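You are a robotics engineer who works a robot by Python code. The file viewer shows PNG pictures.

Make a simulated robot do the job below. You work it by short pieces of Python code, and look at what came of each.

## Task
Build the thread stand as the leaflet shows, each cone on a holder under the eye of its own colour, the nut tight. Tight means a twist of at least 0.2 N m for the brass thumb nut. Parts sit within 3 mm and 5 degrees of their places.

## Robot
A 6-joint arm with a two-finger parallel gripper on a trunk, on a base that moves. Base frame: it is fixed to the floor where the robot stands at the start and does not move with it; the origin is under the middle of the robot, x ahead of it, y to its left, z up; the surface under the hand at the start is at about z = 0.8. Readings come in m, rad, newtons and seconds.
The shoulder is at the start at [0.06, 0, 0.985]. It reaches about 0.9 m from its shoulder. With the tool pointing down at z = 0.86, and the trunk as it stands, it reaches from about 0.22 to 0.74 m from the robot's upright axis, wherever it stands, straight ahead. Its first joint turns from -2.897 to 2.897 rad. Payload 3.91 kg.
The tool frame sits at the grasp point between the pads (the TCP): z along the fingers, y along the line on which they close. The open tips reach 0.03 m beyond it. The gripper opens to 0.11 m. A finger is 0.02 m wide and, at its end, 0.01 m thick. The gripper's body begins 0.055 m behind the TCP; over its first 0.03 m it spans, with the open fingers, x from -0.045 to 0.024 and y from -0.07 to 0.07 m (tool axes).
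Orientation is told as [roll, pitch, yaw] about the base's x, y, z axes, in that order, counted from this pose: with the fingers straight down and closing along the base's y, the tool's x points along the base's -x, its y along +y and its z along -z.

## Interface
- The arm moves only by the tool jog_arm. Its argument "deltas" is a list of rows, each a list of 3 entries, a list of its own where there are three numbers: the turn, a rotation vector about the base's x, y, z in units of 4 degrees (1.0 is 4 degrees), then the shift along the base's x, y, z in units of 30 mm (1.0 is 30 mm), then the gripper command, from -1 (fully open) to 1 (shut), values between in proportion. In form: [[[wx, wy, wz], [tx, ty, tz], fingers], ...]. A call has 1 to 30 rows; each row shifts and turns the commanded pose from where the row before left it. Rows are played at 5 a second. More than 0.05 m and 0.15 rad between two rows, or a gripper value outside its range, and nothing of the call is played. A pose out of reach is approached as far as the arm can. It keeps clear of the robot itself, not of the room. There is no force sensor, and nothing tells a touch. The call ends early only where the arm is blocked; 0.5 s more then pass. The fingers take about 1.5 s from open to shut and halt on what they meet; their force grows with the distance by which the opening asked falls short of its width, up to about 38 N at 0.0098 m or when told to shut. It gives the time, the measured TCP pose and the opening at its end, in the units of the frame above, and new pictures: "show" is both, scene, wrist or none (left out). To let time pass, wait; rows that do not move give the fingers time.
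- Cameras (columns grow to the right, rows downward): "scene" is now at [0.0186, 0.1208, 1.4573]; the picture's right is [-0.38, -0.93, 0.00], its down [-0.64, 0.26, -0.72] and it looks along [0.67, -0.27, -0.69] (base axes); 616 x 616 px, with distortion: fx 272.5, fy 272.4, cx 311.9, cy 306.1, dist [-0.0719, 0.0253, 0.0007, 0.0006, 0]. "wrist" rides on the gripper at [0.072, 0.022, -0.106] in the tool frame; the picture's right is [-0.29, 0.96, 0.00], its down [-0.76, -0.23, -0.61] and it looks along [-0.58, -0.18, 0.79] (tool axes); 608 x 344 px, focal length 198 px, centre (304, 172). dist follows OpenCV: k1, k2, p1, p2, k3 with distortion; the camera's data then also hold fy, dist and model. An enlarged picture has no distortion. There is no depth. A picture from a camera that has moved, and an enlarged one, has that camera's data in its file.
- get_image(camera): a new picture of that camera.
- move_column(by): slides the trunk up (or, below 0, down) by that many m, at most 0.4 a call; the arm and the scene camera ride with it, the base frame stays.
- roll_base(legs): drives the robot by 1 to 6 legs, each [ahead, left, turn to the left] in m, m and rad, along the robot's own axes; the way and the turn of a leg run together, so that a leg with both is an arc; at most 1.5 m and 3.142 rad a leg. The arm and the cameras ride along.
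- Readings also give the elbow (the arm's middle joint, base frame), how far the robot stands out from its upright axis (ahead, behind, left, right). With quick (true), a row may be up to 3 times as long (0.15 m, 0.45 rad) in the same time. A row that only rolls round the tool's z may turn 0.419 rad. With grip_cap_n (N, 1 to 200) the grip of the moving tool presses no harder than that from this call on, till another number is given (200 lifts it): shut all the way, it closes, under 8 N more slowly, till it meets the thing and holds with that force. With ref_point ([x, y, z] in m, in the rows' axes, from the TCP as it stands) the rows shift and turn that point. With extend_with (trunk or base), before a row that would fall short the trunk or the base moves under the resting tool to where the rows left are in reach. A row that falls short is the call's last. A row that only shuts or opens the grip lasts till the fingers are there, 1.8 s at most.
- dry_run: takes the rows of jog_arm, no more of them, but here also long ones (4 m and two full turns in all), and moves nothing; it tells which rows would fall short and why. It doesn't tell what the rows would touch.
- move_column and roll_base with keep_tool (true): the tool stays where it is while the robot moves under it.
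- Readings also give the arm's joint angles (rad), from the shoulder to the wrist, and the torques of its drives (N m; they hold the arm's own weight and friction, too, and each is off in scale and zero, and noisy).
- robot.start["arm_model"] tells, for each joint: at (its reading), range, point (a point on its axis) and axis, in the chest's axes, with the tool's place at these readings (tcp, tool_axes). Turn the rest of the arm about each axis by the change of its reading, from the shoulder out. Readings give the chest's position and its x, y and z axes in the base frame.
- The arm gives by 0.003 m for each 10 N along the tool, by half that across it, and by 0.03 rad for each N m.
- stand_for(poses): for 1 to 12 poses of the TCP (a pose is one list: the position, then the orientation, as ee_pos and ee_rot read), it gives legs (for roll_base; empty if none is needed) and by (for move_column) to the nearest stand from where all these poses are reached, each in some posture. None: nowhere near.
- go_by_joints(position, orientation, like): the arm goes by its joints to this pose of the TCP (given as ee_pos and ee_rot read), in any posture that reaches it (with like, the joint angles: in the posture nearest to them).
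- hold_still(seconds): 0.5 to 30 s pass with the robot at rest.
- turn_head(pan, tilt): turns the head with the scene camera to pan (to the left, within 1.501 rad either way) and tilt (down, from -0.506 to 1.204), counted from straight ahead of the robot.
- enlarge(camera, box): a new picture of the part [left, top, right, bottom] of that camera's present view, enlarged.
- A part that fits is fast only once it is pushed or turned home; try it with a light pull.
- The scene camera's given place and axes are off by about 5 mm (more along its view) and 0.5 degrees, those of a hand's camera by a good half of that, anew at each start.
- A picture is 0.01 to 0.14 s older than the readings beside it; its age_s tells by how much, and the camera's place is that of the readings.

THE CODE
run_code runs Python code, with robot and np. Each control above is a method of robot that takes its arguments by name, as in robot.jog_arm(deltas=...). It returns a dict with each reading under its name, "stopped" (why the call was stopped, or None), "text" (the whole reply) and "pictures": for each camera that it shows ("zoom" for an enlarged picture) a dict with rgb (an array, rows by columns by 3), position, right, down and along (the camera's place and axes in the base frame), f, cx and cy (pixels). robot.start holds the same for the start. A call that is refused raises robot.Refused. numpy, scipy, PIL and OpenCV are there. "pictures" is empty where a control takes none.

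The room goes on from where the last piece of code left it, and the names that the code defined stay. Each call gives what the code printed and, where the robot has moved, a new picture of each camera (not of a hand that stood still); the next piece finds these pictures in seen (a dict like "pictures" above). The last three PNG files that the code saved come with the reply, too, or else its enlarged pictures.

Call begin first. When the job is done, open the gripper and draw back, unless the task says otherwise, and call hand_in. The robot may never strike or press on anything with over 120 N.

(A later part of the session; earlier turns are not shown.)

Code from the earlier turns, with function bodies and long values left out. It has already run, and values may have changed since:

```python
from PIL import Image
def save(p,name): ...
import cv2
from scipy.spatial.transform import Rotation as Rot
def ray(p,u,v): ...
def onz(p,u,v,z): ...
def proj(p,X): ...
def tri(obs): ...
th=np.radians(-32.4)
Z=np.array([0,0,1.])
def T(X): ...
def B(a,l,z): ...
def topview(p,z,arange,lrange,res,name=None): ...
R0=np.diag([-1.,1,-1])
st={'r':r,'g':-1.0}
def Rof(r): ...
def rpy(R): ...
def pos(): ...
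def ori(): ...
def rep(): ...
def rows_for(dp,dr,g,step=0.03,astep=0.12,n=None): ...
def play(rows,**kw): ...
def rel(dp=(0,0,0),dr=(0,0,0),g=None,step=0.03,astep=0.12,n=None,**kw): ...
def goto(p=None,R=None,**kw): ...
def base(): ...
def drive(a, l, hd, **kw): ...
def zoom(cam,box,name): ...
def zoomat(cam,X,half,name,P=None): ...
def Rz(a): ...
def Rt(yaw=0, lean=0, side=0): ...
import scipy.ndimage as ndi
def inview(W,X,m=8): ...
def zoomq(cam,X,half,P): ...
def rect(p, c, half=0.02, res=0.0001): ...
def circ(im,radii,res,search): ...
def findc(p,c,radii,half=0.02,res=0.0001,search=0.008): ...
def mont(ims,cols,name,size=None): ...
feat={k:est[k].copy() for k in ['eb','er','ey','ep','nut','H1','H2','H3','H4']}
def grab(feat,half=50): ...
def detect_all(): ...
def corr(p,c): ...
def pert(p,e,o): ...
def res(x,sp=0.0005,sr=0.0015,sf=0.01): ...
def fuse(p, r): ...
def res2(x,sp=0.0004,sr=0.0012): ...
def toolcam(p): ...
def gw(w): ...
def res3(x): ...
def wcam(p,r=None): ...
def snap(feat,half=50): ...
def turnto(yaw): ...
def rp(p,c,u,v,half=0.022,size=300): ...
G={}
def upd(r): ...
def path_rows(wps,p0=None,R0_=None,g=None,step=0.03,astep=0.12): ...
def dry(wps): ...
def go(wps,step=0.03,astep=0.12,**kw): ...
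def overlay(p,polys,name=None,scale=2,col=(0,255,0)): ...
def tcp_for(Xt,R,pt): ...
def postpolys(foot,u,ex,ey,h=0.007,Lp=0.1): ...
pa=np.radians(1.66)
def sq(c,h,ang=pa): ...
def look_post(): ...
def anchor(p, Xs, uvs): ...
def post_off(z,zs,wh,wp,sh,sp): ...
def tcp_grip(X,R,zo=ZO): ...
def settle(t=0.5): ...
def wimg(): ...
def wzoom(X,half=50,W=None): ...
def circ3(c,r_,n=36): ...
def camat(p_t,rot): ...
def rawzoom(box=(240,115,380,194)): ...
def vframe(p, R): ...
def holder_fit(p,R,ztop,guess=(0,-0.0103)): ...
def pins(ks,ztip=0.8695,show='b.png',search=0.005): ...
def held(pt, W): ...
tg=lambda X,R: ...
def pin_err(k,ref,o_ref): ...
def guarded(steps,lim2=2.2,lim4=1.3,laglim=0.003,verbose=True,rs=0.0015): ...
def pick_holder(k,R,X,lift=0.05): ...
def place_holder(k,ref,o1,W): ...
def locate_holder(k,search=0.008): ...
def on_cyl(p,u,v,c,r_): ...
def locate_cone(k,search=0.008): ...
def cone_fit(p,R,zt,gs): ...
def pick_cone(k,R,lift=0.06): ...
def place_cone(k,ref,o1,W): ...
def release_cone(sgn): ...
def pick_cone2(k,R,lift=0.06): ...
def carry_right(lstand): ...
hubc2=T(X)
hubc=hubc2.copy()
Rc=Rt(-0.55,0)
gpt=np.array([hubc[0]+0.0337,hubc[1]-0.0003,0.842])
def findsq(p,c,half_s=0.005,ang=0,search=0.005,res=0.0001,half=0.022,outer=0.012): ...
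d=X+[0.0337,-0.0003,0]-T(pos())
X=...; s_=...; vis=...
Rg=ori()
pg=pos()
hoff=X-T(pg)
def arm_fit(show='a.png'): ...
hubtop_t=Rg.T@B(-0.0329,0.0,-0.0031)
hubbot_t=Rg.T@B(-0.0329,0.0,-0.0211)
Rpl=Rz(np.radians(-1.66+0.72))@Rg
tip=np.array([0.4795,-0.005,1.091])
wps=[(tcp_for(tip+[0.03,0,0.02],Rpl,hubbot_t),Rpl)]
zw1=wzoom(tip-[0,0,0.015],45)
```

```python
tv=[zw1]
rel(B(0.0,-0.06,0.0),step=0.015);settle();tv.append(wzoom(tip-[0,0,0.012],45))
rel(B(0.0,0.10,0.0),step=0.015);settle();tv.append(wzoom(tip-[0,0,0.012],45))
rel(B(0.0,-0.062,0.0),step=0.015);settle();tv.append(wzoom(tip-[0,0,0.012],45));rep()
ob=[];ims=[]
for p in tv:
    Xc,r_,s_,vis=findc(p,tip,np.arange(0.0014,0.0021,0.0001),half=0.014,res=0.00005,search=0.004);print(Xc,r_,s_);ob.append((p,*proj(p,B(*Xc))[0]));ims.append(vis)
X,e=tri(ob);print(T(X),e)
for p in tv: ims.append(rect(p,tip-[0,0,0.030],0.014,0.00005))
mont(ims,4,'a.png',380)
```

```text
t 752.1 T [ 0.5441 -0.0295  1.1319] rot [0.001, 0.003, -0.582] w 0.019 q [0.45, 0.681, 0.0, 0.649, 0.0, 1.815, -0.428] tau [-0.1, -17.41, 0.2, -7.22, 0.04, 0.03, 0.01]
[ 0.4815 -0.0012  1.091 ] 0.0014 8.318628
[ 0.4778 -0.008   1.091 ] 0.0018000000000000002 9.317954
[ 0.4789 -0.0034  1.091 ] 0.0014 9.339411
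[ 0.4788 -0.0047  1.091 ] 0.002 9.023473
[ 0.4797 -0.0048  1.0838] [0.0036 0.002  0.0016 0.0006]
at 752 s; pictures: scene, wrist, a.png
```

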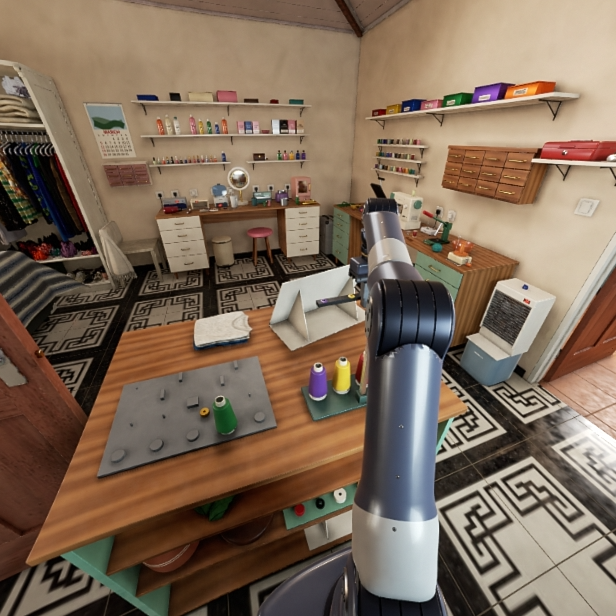

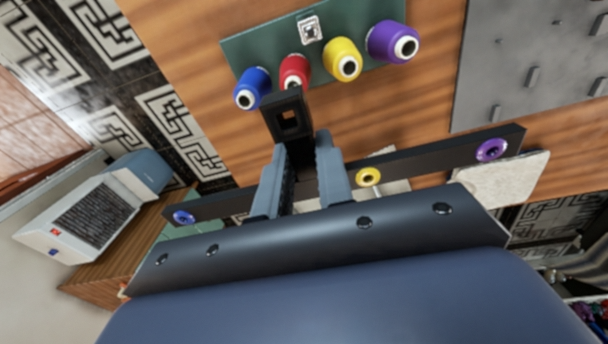

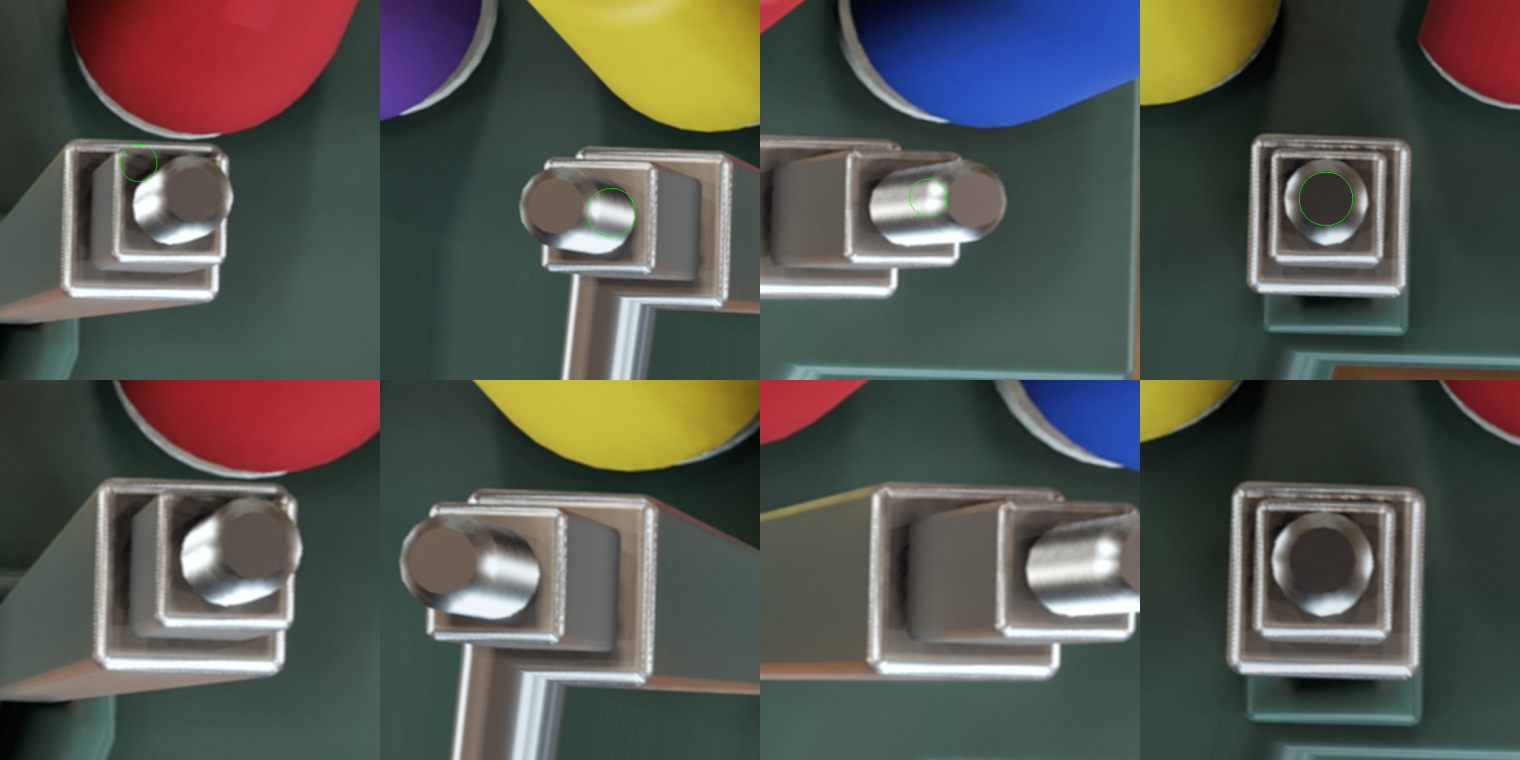

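```python
X,e=tri([rp(p,tip,*uv,half=0.014,size=380) for p,uv in zip(tv,[(196,194),(174,205),(216,200),(186,199)])]);tip2=T(X);print(tip2,e)
X,e=tri([rp(p,tip-[0,0,0.03],*uv,half=0.014,size=380) for p,uv in zip(tv,[(192,198),(181,208),(205,204),(186,199)])]);print(T(X),e)
tip=tip2.copy()
W=wimg();d=tip+[0,0,0.004]-held(hubbot_t,W);print(d)
rel(B(d[0],d[1],0),step=0.01);rel(B(0,0,d[2]),step=0.004);settle();rep()
def hubview(name='a.png'):
    raw=robot.enlarge(camera='wrist',box=[245,93,331,142])['pictures']['zoom'];p=wcam(raw)
    hb=held(hubbot_t,p);ht=held(hubtop_t,p);print('hub bottom - tip (mm)',(hb-tip)*1000)
    ims=[]
    for zz in [tip[2],tip[2]-0.012]:
        im=rect(p,np.r_[hb[:2],zz],0.012,0.00004);im=np.clip((im/255.)**0.7*255,0,255).astype(np.uint8)
        cv2.drawMarker(im,(300,300),(0,255,0),cv2.MARKER_CROSS,14,1)
        if zz==tip[2]: cv2.circle(im,(300,300),int(0.0019/0.00004),(0,255,0),1)
        else:
            ca,sa=np.cos(pa),np.sin(pa);h=0.0045/0.00004
            cv2.polylines(im,[np.round([[300+(sx*ca-sy*sa)*h,300+(sx*sa+sy*ca)*h] for sx,sy in [(1,1),(1,-1),(-1,-1),(-1,1)]]).astype(np.int32)],True,(0,255,0),1)
        ims.append(im)
    mont(ims,2,name)
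hubview()
```

```text
[ 0.4786 -0.0049  1.0954] [0.0004 0.0004 0.0001 0.0002]
[ 0.4785 -0.0049  1.0641] [0.0003 0.0005 0.0002 0.0003]
[-0.0327  0.0243 -0.0118]
t 754.8 T [ 0.511  -0.0053  1.1202] rot [0.001, 0.003, -0.582] w 0.019 q [0.435, 0.543, 0.0, 0.899, 0.002, 1.703, -0.412] tau [-0.34, -15.14, 0.18, -7.4, 0.05, 0.07, 0.02]
hub bottom - tip (mm) [ 0.0365 -0.4573  4.007 ]
at 755 s; pictures: scene, wrist, a.png
```

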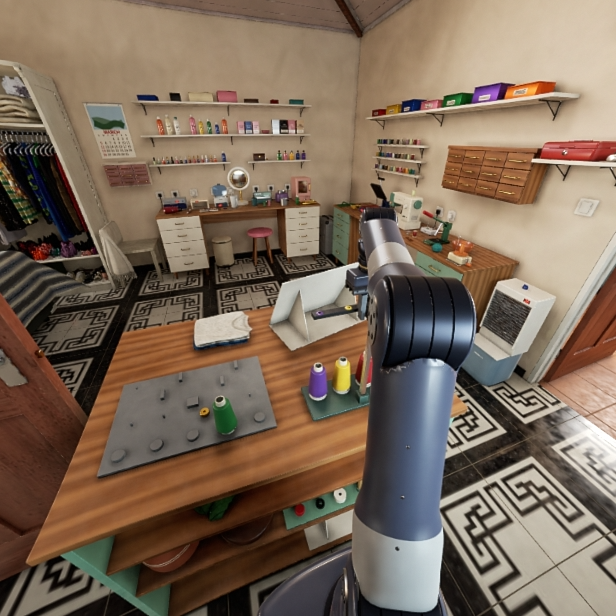

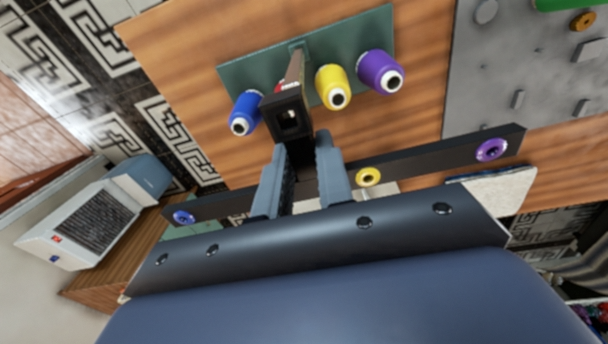

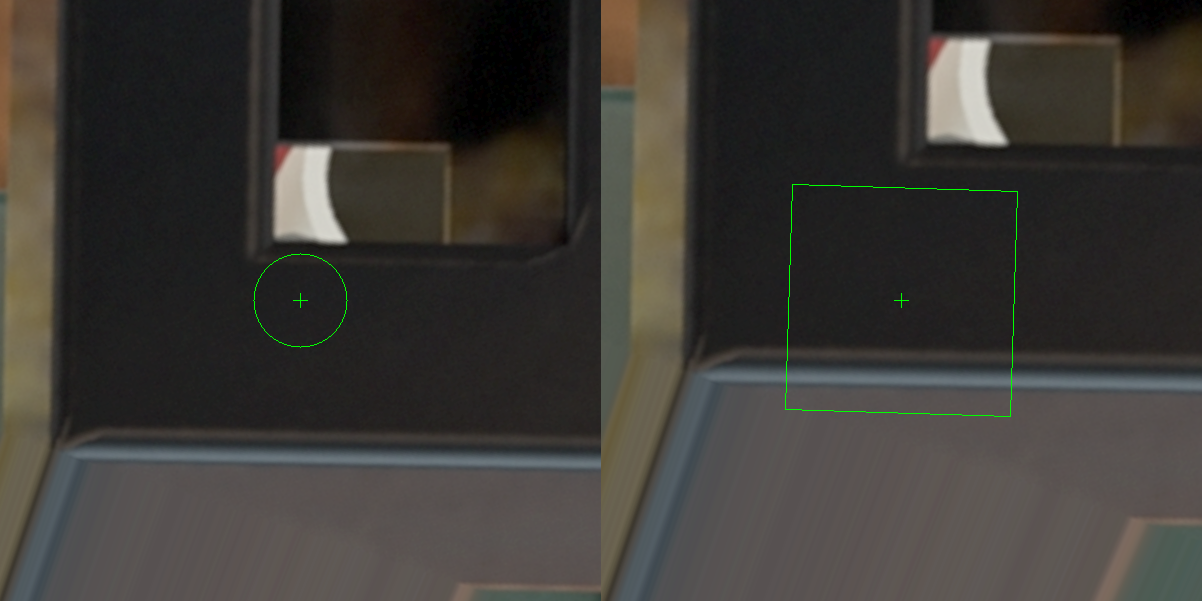

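```python
print(guarded([0.005,0.003,0.003,0.002],lim2=1.8,lim4=1.0,laglim=0.004))
hubview()
```

```text
cum 0.0050 [ 0.5107 -0.0052  1.1163] lag 0.0011 dtau [-0.02 -0.52 -0.29  0.22 -0.06 -0.04  0.03]
cum 0.0080 [ 0.5106 -0.0051  1.1124] lag 0.0002 dtau [ 0.12 -0.3   0.18  0.07 -0.07 -0.04 -0.03]
cum 0.0110 [ 0.5106 -0.0041  1.1102] lag 0.0010 dtau [ 0.22 -0.37 -0.07 -0.27 -0.07  0.02  0.  ]
cum 0.0130 [ 0.5113 -0.0029  1.1089] lag 0.0017 dtau [ 0.2  -0.47 -0.03 -0.09 -0.06 -0.06 -0.02]
(True, 0.013)
hub bottom - tip (mm) [-0.0722  1.6224 -8.496 ]
at 760 s; pictures: scene, wrist, a.png
```

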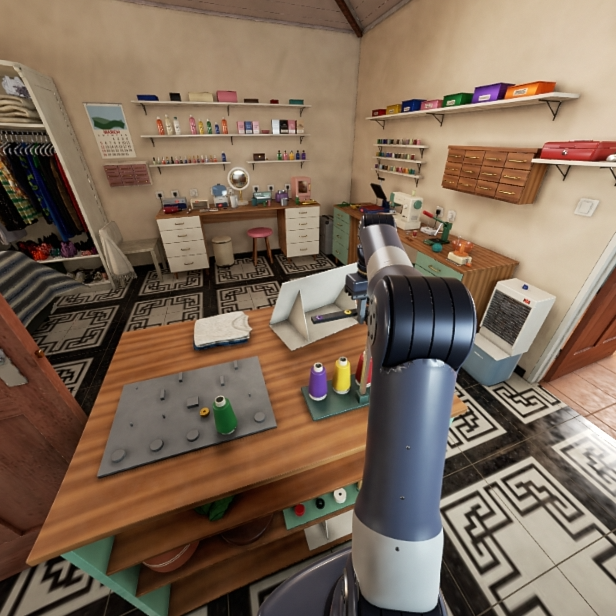

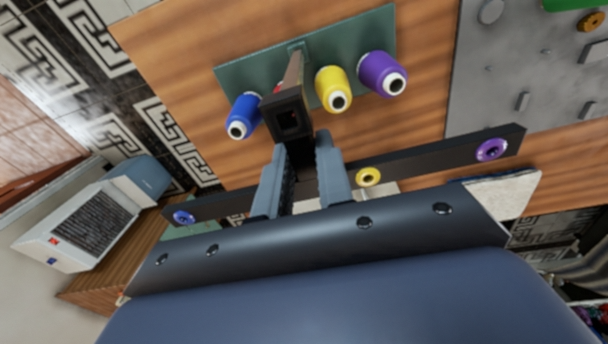

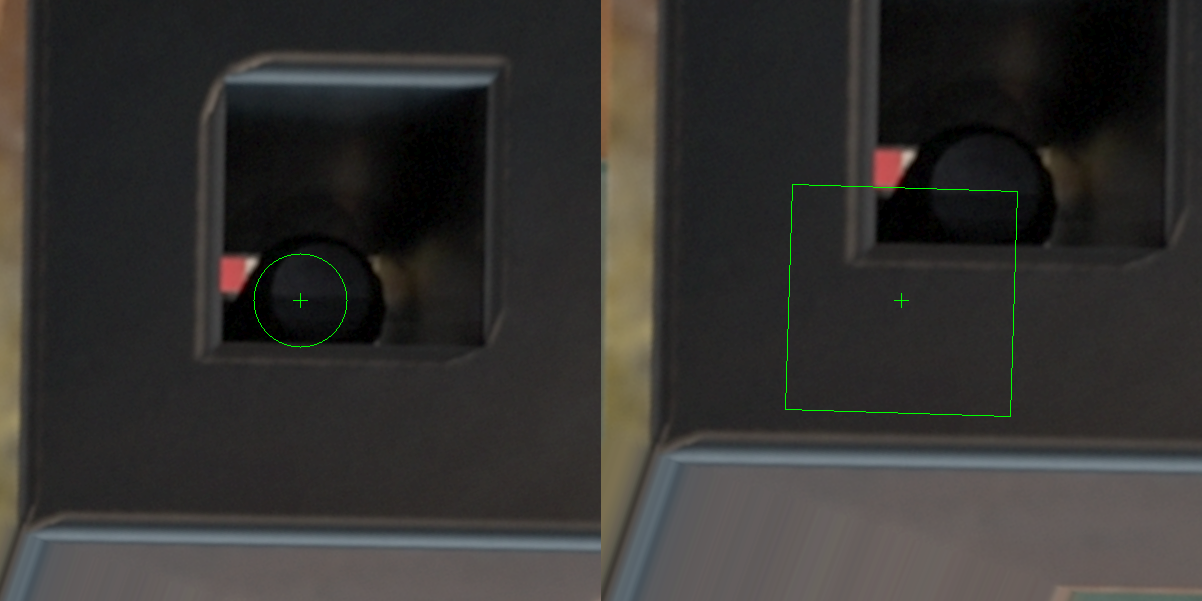

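```python
rel(B(0.0001,-0.0006,-0.001),n=1);settle();hubview('a.png')
print(guarded([0.002,0.002,0.002],lim2=1.8,lim4=1.0,laglim=0.004))
hubview('b.png')
```

```text
hub bottom - tip (mm) [-0.486  -0.3696 -9.9194]
cum 0.0020 [ 0.5116 -0.0028  1.1059] lag 0.0012 dtau [ 0.32 -0.12 -0.07 -0.06  0.03 -0.01  0.01]
cum 0.0040 [ 0.5106 -0.0058  1.1027] lag 0.0000 dtau [ 0.09 -0.04  0.08  0.2   0.01  0.02  0.01]
cum 0.0060 [ 0.5116 -0.0057  1.1014] lag 0.0007 dtau [ 0.29  0.37 -0.3   1.08 -0.04  0.42  0.01]
(True, 0.006)
hub bottom - tip (mm) [  0.2118  -0.7181 -14.8712]
at 764 s; pictures: scene, wrist, a.png, b.png
```

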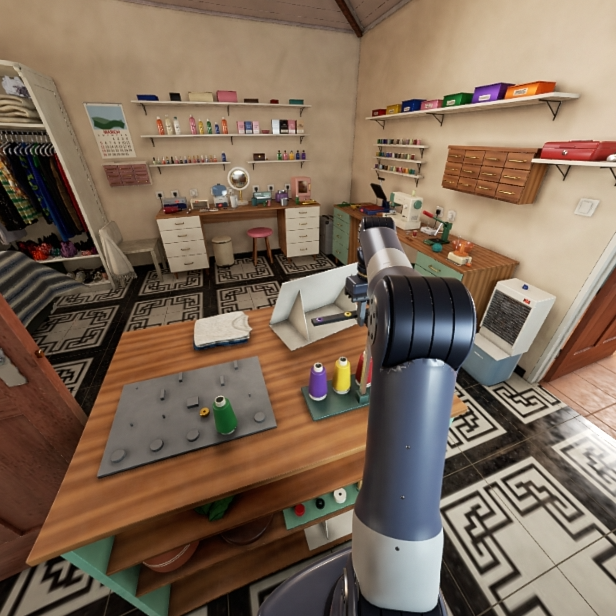

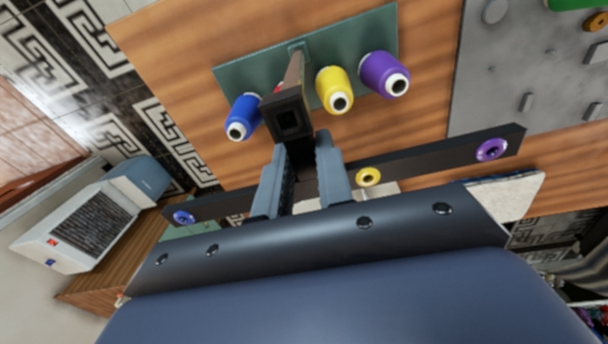

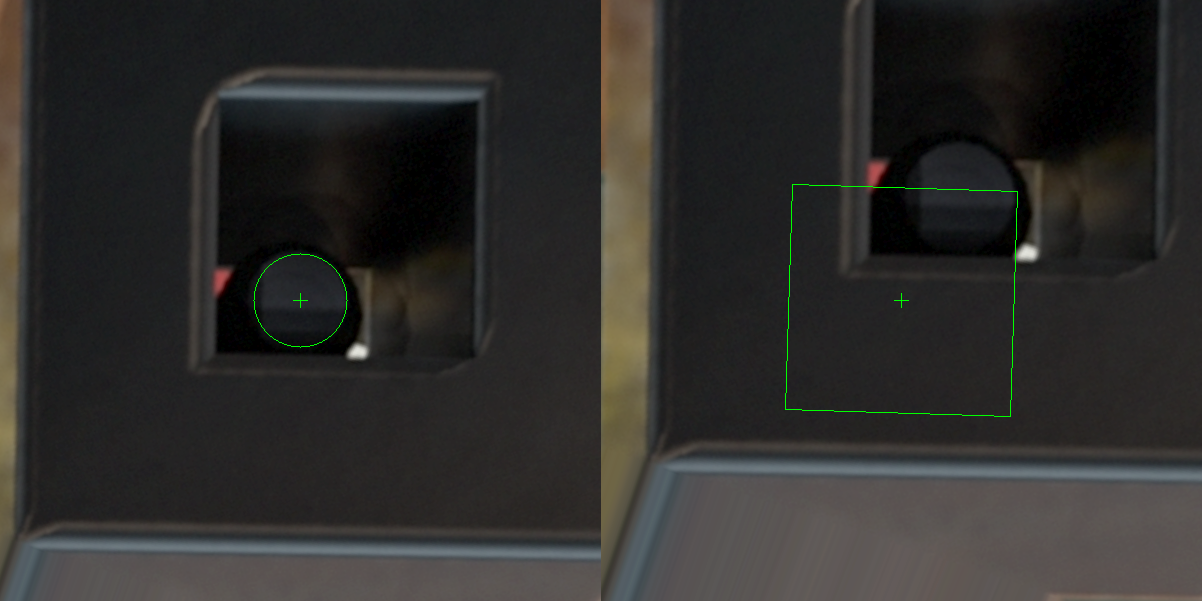

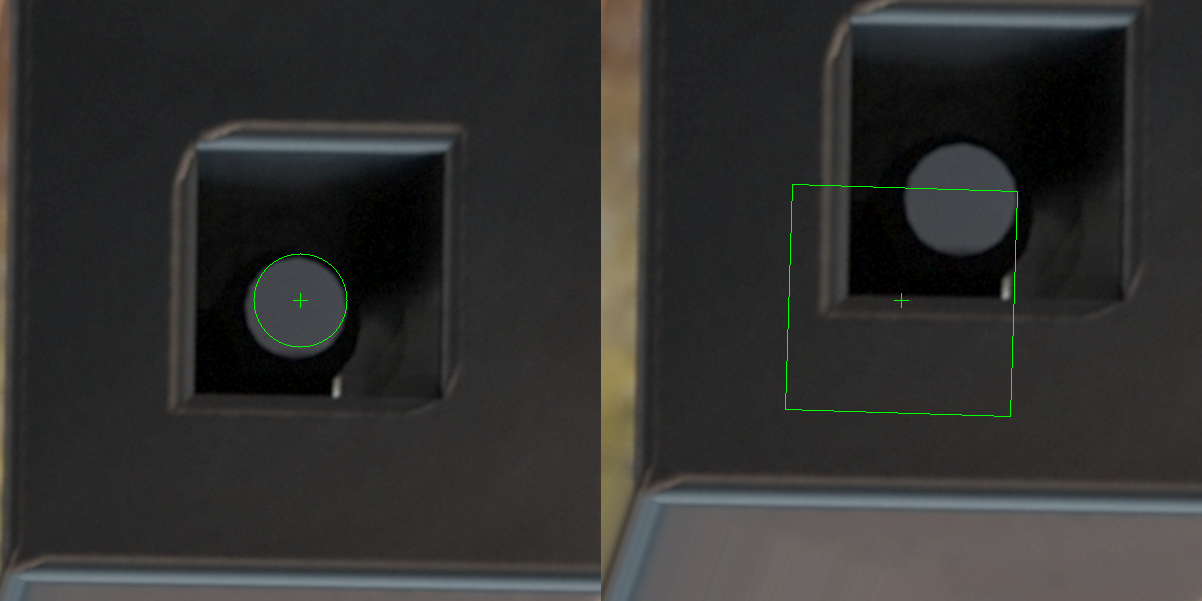

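```python
rel(B(-0.0003,0.0002,0),n=1);settle()
print(guarded([0.003,0.003,0.003,0.003,0.002,0.002,0.002,0.002,0.002],lim2=2.5,lim4=1.6,laglim=0.004))
hubview('b.png');a3=arm_fit(None)
```

```text
cum 0.0030 [ 0.5114 -0.0051  1.0979] lag 0.0001 dtau [ 0.08  0.49 -0.07  0.48  0.17  0.32  0.02]
cum 0.0060 [ 0.5115 -0.0042  1.0941] lag -0.0007 dtau [-0.11  0.61  0.06  0.52  0.25  0.21  0.02]
cum 0.0090 [ 0.5127 -0.0056  1.0914] lag -0.0004 dtau [ 0.3   0.01  0.25  0.18 -0.06 -0.21  0.  ]
cum 0.0120 [ 0.512  -0.0052  1.0884] lag -0.0004 dtau [ 0.89  0.51  0.03  0.94 -0.16  0.34  0.01]
cum 0.0140 [ 0.5109 -0.0061  1.0878] lag 0.0010 dtau [ 1.01  0.29  0.15  1.04 -0.26  0.33 -0.04]
cum 0.0160 [ 0.5116 -0.005   1.0844] lag -0.0004 dtau [ 0.83  0.99  0.2   0.99 -0.23  0.29 -0.04]
cum 0.0180 [ 0.5117 -0.0048  1.0843] lag 0.0015 dtau [0.24 3.96 0.07 2.85 0.17 0.41 0.01]
(False, 0.018000000000000002)
hub bottom - tip (mm) [  0.4825  -0.467  -31.9855]
{'hub': array([-0.0382,  0.0055, -0.0031]), 'eb': array([ 0.0261, -0.1179, -0.0103]), 'ep': array([ 0.0286,  0.1178, -0.0103])} angle 0.6091401838858373
at 773 s; pictures: scene, wrist, b.png
```

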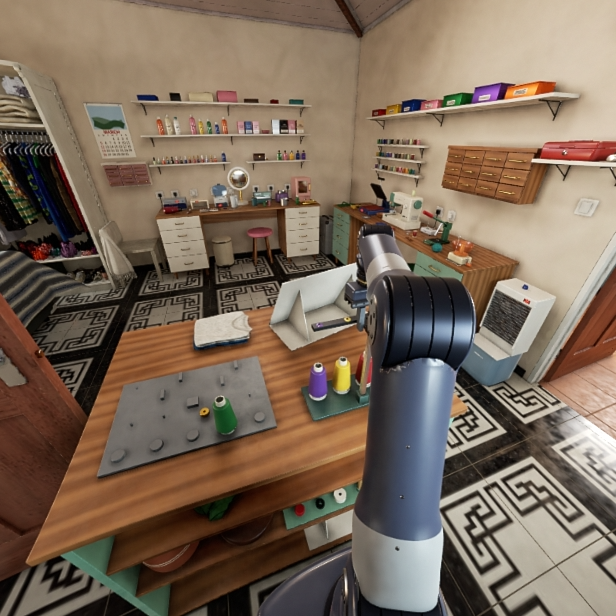

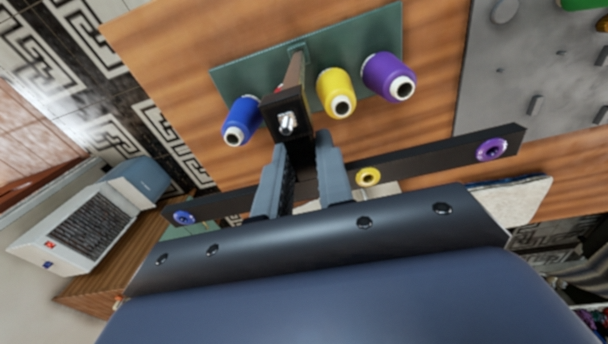

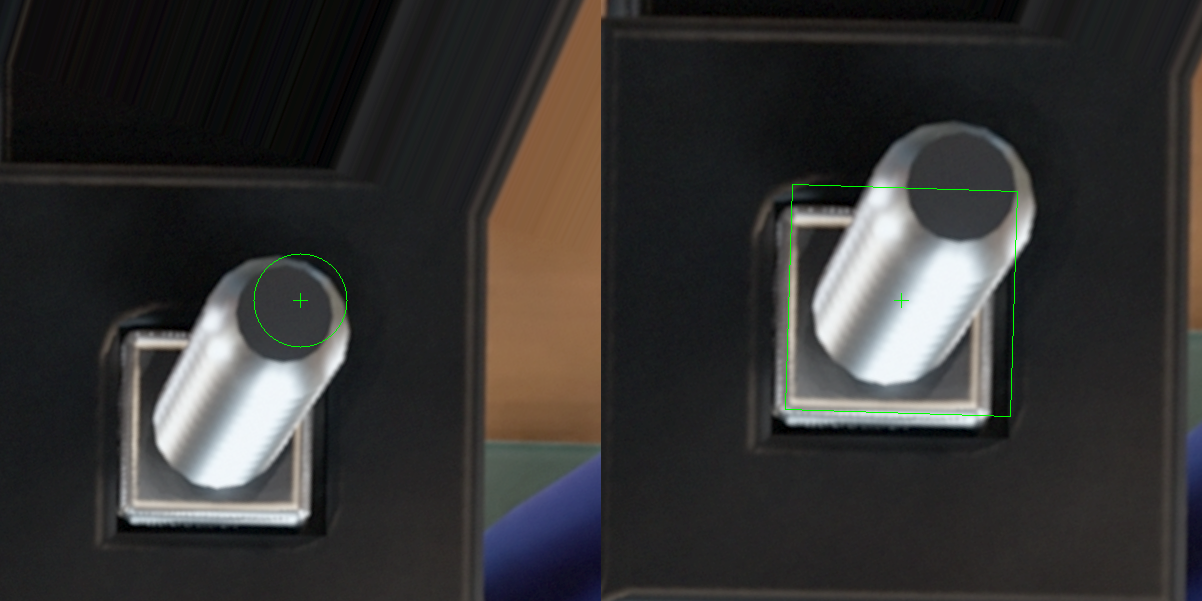

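```python
print(guarded([0.002],lim2=9,lim4=9,laglim=0.01))
rel(B(0,0,0.0035),n=2);settle();rep()
rel(g=gw(0.04));settle(0.6)
rel(B(0,0,0.06),step=0.01);rel(B(0.02,0,0.01));settle();rep()
z=wzoom([0.52,-0.005,1.08],190);save(z,'a.png')
eyes={}
for k,pk_ in zip(['eb','er','ey','ep'],['p1','p2','p3','p4']):
    c=np.r_[G[pk_][:2],1.0747]
    X,r_,s_,vis=findc(wzoom(c,45),c,np.arange(0.008,0.0088,0.0002),half=0.018,search=0.008);print(k,X,(X-c)*1000,round(float(s_),1))
```

```text
cum 0.0020 [ 0.5117 -0.0047  1.0842] lag 0.0019 dtau [-0.12  1.61 -0.07  1.66  0.07  0.02  0.03]
(True, 0.002)
t 775.2 T [ 0.5118 -0.0047  1.0843] rot [0.0, 0.003, -0.584] w 0.019 q [0.433, 0.545, 0.0, 1.0, 0.0, 1.599, -0.41] tau [-0.08, -14.07, -0.02, -5.44, 0.0, 0.46, -0.01]
t 779.4 T [ 0.5314 -0.0024  1.1538] rot [0.0, 0.003, -0.584] w 0.04 q [0.414, 0.613, 0.0, 0.691, -0.002, 1.841, -0.393] tau [-0.13, -17.03, 0.01, -6.79, -0.01, 0.0, 0.0]
eb [ 0.5341 -0.1228  1.0747] [-0.4  0.   0. ] 20.2
er [ 0.537  -0.0455  1.0747] [ 0.  -0.5  0. ] 13.0
ey [0.5398 0.032  1.0747] [ 0.3 -0.5  0. ] 17.8
ep [0.5429 0.1095 1.0747] [ 1.  -0.5  0. ] 18.5
at 779 s; pictures: scene, wrist, a.png
```

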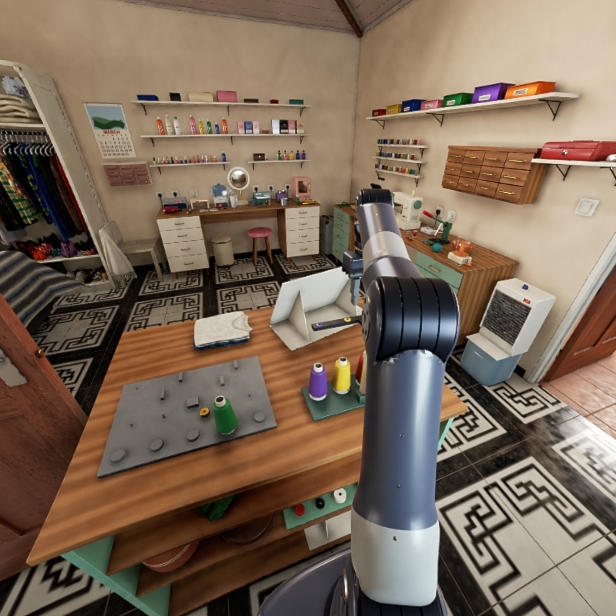

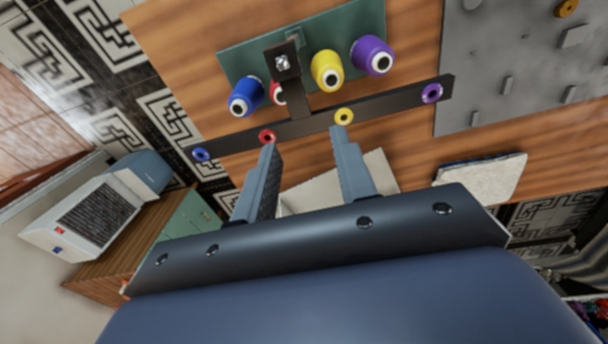

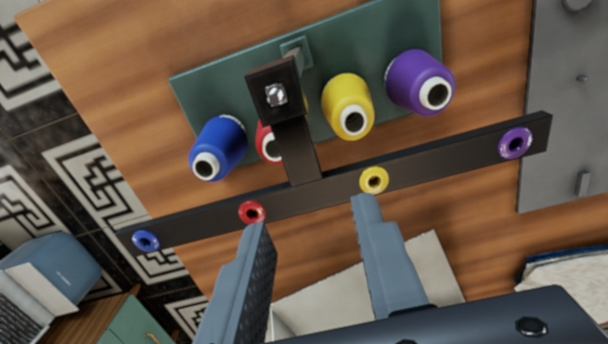

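```python
Rn=Rt(15,0);st['g']=gw(0.046);nut=feat['nut'].copy()
go([(B(0.53,0.10,1.17),None),(B(0.55,0.30,1.14),Rn),(B(0.56,0.46,1.02),Rt(0,-15)),(B(0.545,0.47,0.98),Rt(-25,-30)),(B(0.55,0.48,0.90),Rt(-25,-35))],step=0.025);settle();rep()
n1=wzoom(nut-[0,0,0.008],30);save(n1,'a.png')
go([(B(0.56,0.47,0.99),Rt(-25,-25)),(B(nut[0],nut[1],0.99),Rn),(B(nut[0],nut[1],0.90),Rn)],step=0.02);settle();rep()
n2=wzoom(nut-[0,0,0.008],35);save(n2,'b.png')
ob=[]
for p in [n1,n2]:
    X,r_,s_,vis=findc(p,nut,np.arange(0.003,0.0036,0.0001),half=0.02,search=0.005);print(X,r_,s_);ob.append((p,*proj(p,B(*X))[0]))
    print(findc(p,nut,np.arange(0.0115,0.014,0.0002),half=0.022,search=0.005)[:3])
X,e=tri(ob);print(T(X),e)
```

```text
t 787.8 T [0.5474 0.4789 0.9006] rot [0.006, -0.607, -1.008] w 0.046 q [-0.696, 0.764, 0.0, 1.349, -0.73, 0.888, 1.578] tau [-0.22, -17.54, 0.28, -5.78, -0.52, 0.05, 0.04]
t 792.0 T [0.5821 0.44   0.902 ] rot [0.0, 0.0, -0.306] w 0.046 q [-0.419, 0.888, 0.0, 0.991, 0.002, 1.26, 0.162] tau [-0.05, -19.93, 0.59, -6.72, -0.01, 0.1, 0.0]
[0.5815 0.4398 0.825 ] 0.0032999999999999995 16.270897
(array([0.5815, 0.4398, 0.825 ]), np.float64(0.012100000000000001), np.float32(11.63765))
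[0.5815 0.4398 0.825 ] 0.0033999999999999994 18.700417
(array([0.5815, 0.4397, 0.825 ]), np.float64(0.012100000000000001), np.float32(13.123154))
[0.5815 0.4398 0.825 ] [0. 0.]
at 792 s; pictures: scene, wrist, a.png, b.png
```

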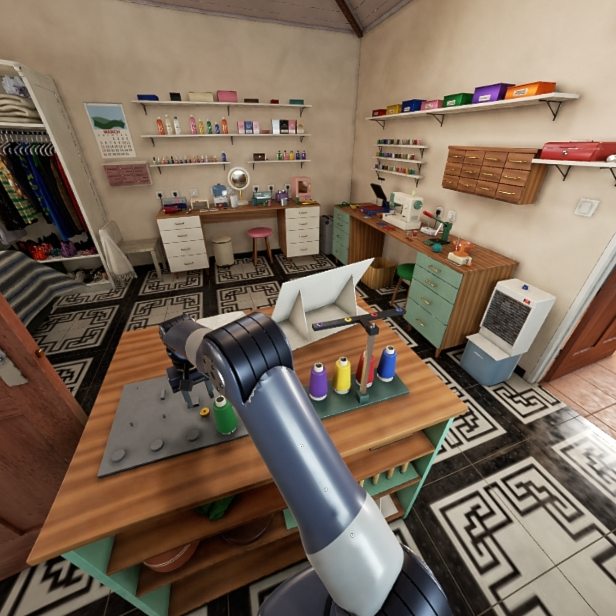

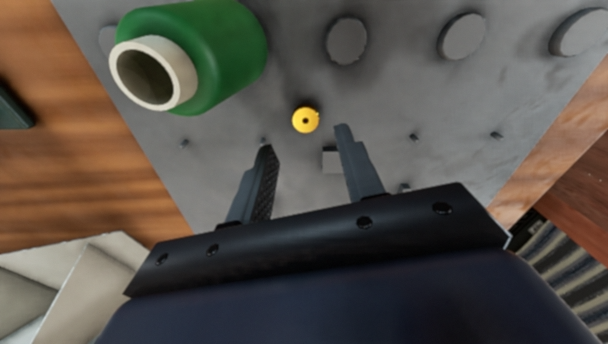

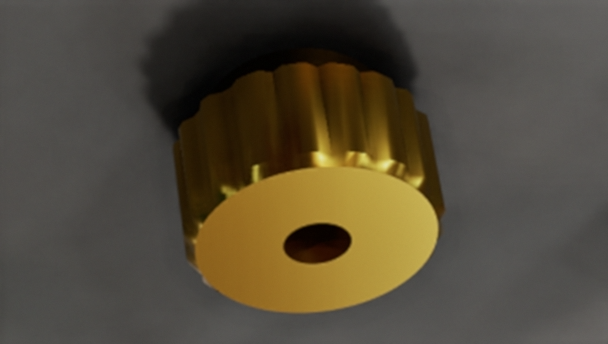

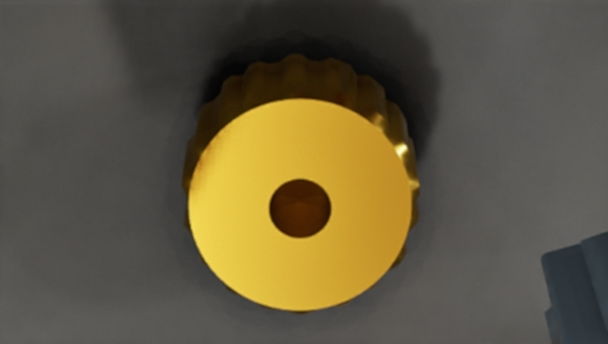

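```python
nut=T(X).copy()
print('knurl bottom',on_cyl(n1,297,63,nut,0.013),'boss bottom r7,8',on_cyl(n1,300,47,nut,0.007),on_cyl(n1,300,47,nut,0.008))
def locate_nut(c,search=0.005):
    z=wzoom(c-[0,0,0.005],45)
    X,r_,s_,vis=findc(z,c,np.arange(0.0119,0.0124,0.0001),half=0.022,res=0.00008,search=search);return X,s_,vis,z
def axis_off(X):
    # offset of point X from the tool's z axis, measured in one picture
    W=wimg();q=toolcam(W);Rc_=np.stack([q['right'],q['down'],q['along']],1);Rw=np.stack([W['right'],W['down'],W['along']],1)
    return q['position']+Rc_@Rw.T@(B(*X)-W['position'])
rel(B(nut[0],nut[1],0.865)-pos(),step=0.01);settle()
X,s_,vis,z=locate_nut(nut);o=axis_off(X);print(X,s_,o)
d=ori()@np.r_[o[:2],0];rel(d*0.7+(0.8435-pos()[2])*Z,step=0.005);settle();rep()
for i in range(5):
    X,s_,vis,z=locate_nut(nut);o=axis_off(X);print(X,round(float(s_),1),o*1000)
    if abs(o[0])<0.0004 and abs(o[1])<0.001 and abs(o[2]-0.018)<0.0012: break
    rel(ori()@np.r_[o[:2],o[2]-0.018]*0.55,n=1);settle()
rep();save(z,'a.png')
```

```text
knurl bottom [0.572  0.4487 0.8138] boss bottom r7,8 [0.5771 0.4452 0.807 ] [0.5763 0.4459 0.8078]
[0.5814 0.4409 0.825 ] 7.9919744 [0.002  0.0007 0.0378]
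t 795.5 T [0.5811 0.4387 0.8424] rot [0.0, 0.0, -0.306] w 0.046 q [-0.419, 0.963, 0.0, 1.04, 0.002, 1.134, 0.162] tau [-0.25, -20.58, 0.55, -5.97, 0.0, 0.04, 0.0]
[0.5819 0.44   0.825 ] 5.2 [-0.1942  0.9268 17.5526]
t 795.5 T [0.5811 0.4387 0.8424] rot [0.0, 0.0, -0.306] w 0.046 q [-0.419, 0.963, 0.0, 1.04, 0.002, 1.134, 0.162] tau [-0.25, -20.58, 0.55, -5.97, 0.0, 0.04, 0.0]
at 796 s; pictures: scene, wrist, a.png
```

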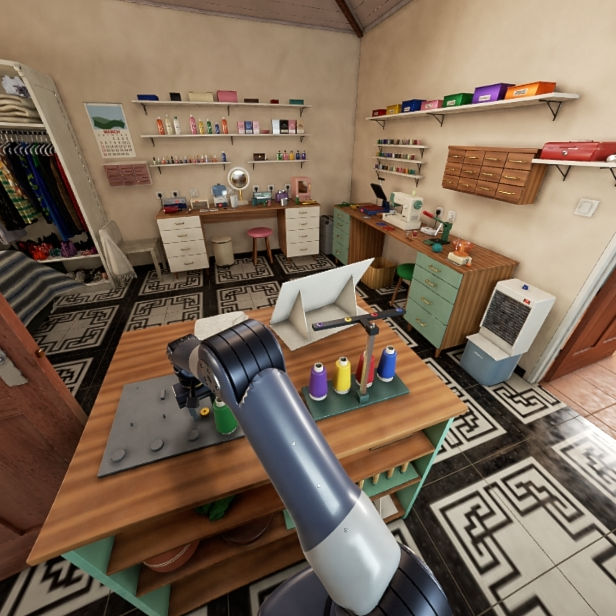

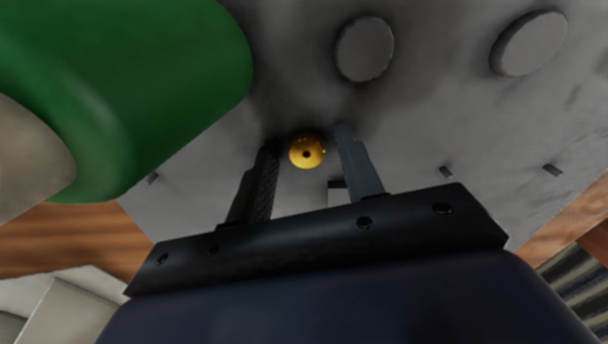

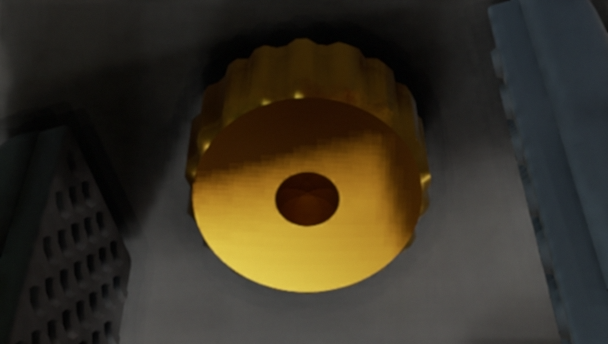

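```python
Rg=ori();pg=pos()
def nut_in_hand(zt=0.0176,name=None):
    raw=robot.enlarge(camera='wrist',box=[265,126,351,175])['pictures']['zoom'];q=vframe(raw,Rt(0))
    X,r_,s_,vis=findc(q,[0,0,-zt],np.arange(0.0116,0.0127,0.00005),half=0.018,res=0.00005,search=0.004)
    Xh,rh,sh,vh=findc(q,[0,0,-zt],np.arange(0.0030,0.0036,0.00005),half=0.018,res=0.00005,search=0.004)
    o=Rt(0).T@B(*X);oh=Rt(0).T@B(*Xh);print('nut in tool',o*1000,'r',round(r_*1000,2),round(float(s_),1),'hole',oh*1000,round(rh*1000,2),round(float(sh),1))
    if name: mont([vis,vh],2,name,450)
    return oh
nut_in_hand()
rel(g=gw(0.031));rel(g=1.0,grip_cap_n=16);settle(0.8);rep();nut_in_hand()
rel(B(0,0,0.02),step=0.005);rel(B(0,0,0.10),step=0.02);settle();rep();o=nut_in_hand(name='a.png')
```

```text
nut in tool [-0.15  0.95 17.6 ] r 12.0 4.7 hole [-0.1   0.95 17.6 ] 3.3 6.3
t 797.7 T [0.5812 0.4389 0.8425] rot [0.001, -0.009, -0.304] w 0.0247 q [-0.419, 0.96, 0.0, 1.047, 0.0, 1.126, 0.164] tau [-0.22, -20.13, 0.3, -6.0, 0.0, 0.1, 0.05]
nut in tool [-0.45 -0.15 17.6 ] r 12.0 4.5 hole [-0.4  -0.15 17.6 ] 3.3 8.2
t 800.8 T [0.5807 0.4398 0.9619] rot [0.001, -0.009, -0.304] w 0.0247 q [-0.421, 0.827, 0.0, 0.913, 0.0, 1.393, 0.164] tau [0.11, -19.33, 0.32, -6.46, -0.01, -0.04, 0.01]
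nut in tool [-0.45 -0.1  17.6 ] r 12.0 7.5 hole [-0.4  -0.15 17.6 ] 3.3 12.1
at 801 s; pictures: scene, wrist, a.png
```

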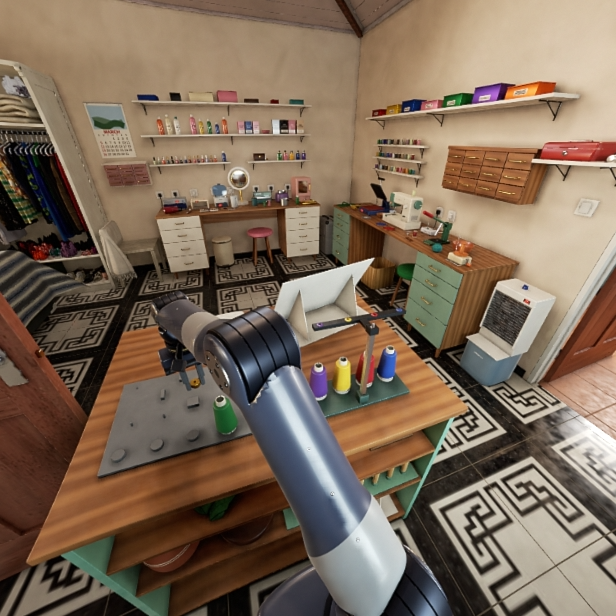

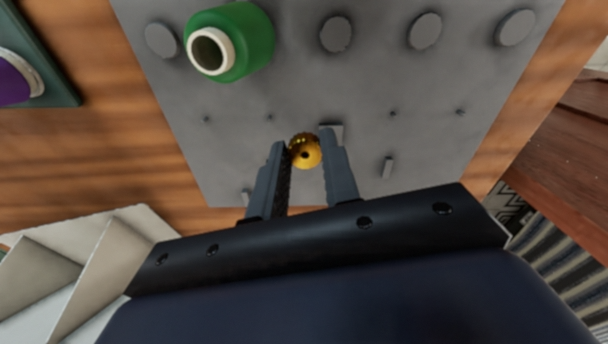

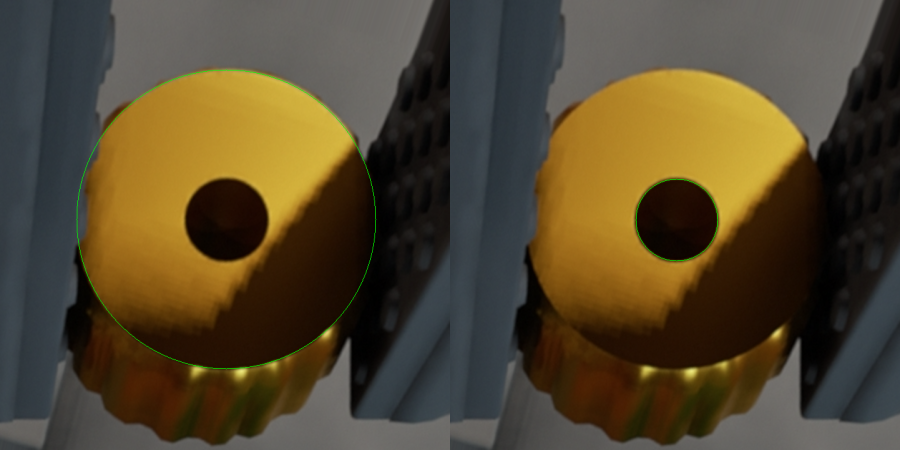

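```python
nutbot_t=np.array([-0.0004,-0.0001,0.0346])
go([(B(0.56,0.40,1.08),None),(B(0.47,0.24,1.12),Rt(0))],step=0.025)
upd(robot.move_column(by=0.15));rep()
drive(0.0,-0.10,0);rep()
upd(robot.turn_head(pan=0.0,tilt=0.8))
def roll_to(j7,dz=0,per=0.35,**kw):
    d=j7-st['r']['joint angles'][6];n=max(1,int(np.ceil(abs(d)/per)))
    return play(rows_for([0,0,dz],[0,0,-d],st['g'],n=n),**kw)
roll_to(-2.90);rep()
yaw0=np.degrees(Rot.from_matrix(ori()@R0).as_euler('ZYX')[0]-th);Rs_=Rt(yaw0);print(yaw0)
back=-T(Rs_[:,0])*0.022
go([(tcp_for(tip+back+[0,0,0.015],Rs_,nutbot_t),Rs_)],step=0.015);settle();rep()
zw1=wzoom(tip-[0,0,0.005],45);save(zw1,'a.png');print(proj(zw1,B(*tip)))
zs1=zoomat('scene',B(*tip),25,'b.png')
```

```text
t 806.5 T [0.4721 0.2411 1.2711] rot [-0.002, 0.004, -0.563] w 0.0247 q [-0.086, 0.304, 0.0, 1.218, 0.0, 1.625, 0.086] tau [-0.29, -11.85, 0.29, -7.43, 0.0, 0.12, 0.01]
base T [-0.0011 -0.1076  0.    ] hd 0.009486677646162733 [-0.0552, -0.0862, 1.1342]
t 808.6 T [ 0.4751 -0.0653  1.2716] rot [-0.002, 0.004, -0.563] w 0.0247 q [-0.086, 0.304, 0.0, 1.216, -0.002, 1.627, 0.087] tau [-0.46, -11.29, -0.1, -7.35, -0.09, 0.1, 0.05]
t 812.1 T [ 0.4739 -0.0662  1.2727] rot [0.002, 0.006, 2.424] w 0.0247 q [-0.084, 0.298, 0.0, 1.222, -0.002, 1.616, -2.901] tau [0.17, -11.7, 0.19, -6.89, 0.02, -0.03, 0.03]
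171.28496953971154
t 815.0 T [ 0.4571 -0.0014  1.1436] rot [-0.004, 0.003, 2.427] w 0.0247 q [-0.244, 0.361, 0.0, 1.536, 0.005, 1.241, -2.747] tau [-0.14, -11.8, 0.44, -6.79, -0.08, 0.04, 0.02]
[[302.9756 185.1426]]
at 815 s; pictures: scene, wrist, a.png, b.png
```

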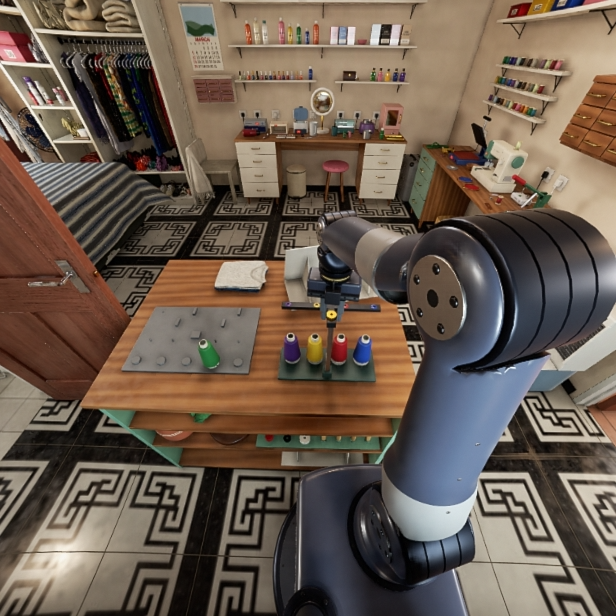

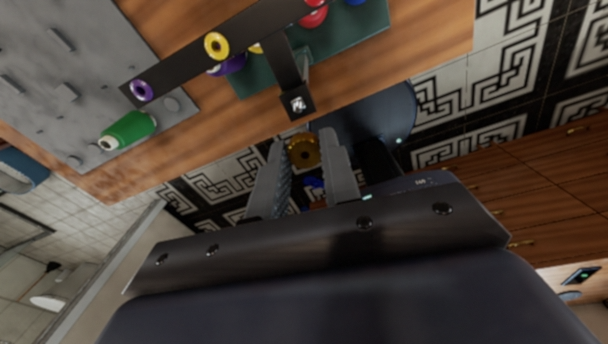

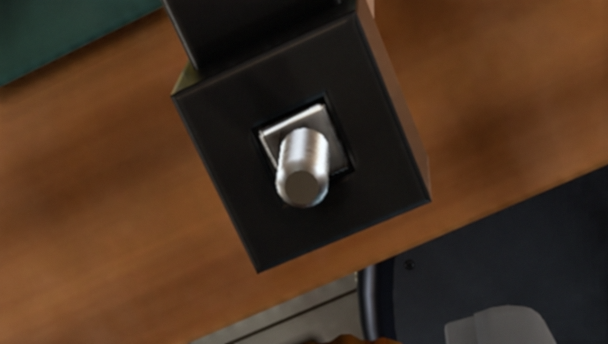

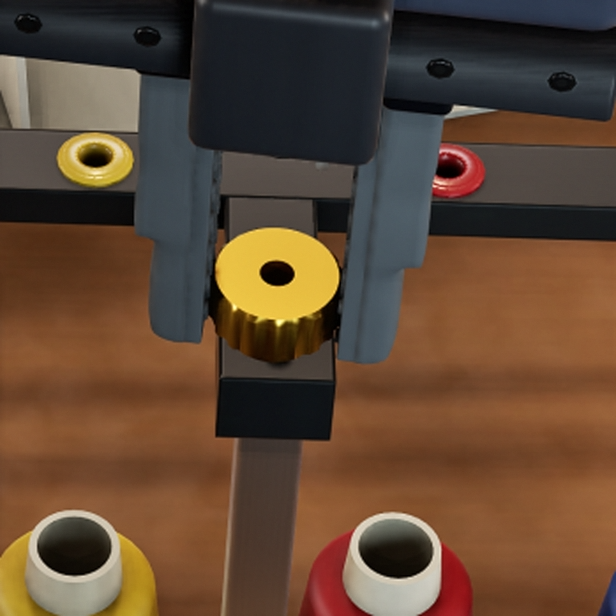

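```python
eyc=np.array([0.5398,0.032,1.076])
def eye_ref(W=None):
    X,r_,s_,vis=findc(wzoom(eyc,45,W),eyc,np.arange(0.008,0.0088,0.0001),half=0.016,res=0.00008,search=0.005);return X,s_
tip_m=T(onz(zw1,302,186.5,tip[2]));e0,s_=eye_ref();print(tip_m,e0,s_);dvec=tip_m-e0
def nut_err():
    W=wimg();e,s_=eye_ref(W);er=held(nutbot_t,W)-(e+dvec);print('nut err mm',er*1000,round(float(s_),1));return er
er=nut_err()
rel(B(-er[0],-er[1],0),step=0.008);rel(B(0,0,-er[2]+0.003),step=0.004);settle()
for i in range(6):
    er=nut_err()
    if np.hypot(*er[:2])<0.0004: break
    rel(B(-0.55*er[0],-0.55*er[1],0),n=1);settle()
rep();zw2=wzoom(tip,50);save(zw2,'a.png');zs2=zoomat('scene',B(*tip),22,'b.png')
```

```text
[ 0.4785 -0.0047  1.0954] [0.5392 0.0313 1.076 ] 23.59185
nut err mm [-22.0243   4.0343  13.87  ] 24.7
nut err mm [-0.4577 -0.5646  4.0691] 21.4
nut err mm [ 0.2256 -0.7261  3.9824] 21.8
nut err mm [-0.103  -0.3188  3.9682] 23.9
t 819.3 T [ 0.4801 -0.0053  1.1342] rot [-0.004, 0.003, 2.427] w 0.0247 q [-0.222, 0.424, 0.0, 1.484, 0.005, 1.229, -2.768] tau [-0.08, -12.92, 0.05, -6.71, -0.01, 0.06, 0.0]
at 819 s; pictures: scene, wrist, a.png, b.png
```

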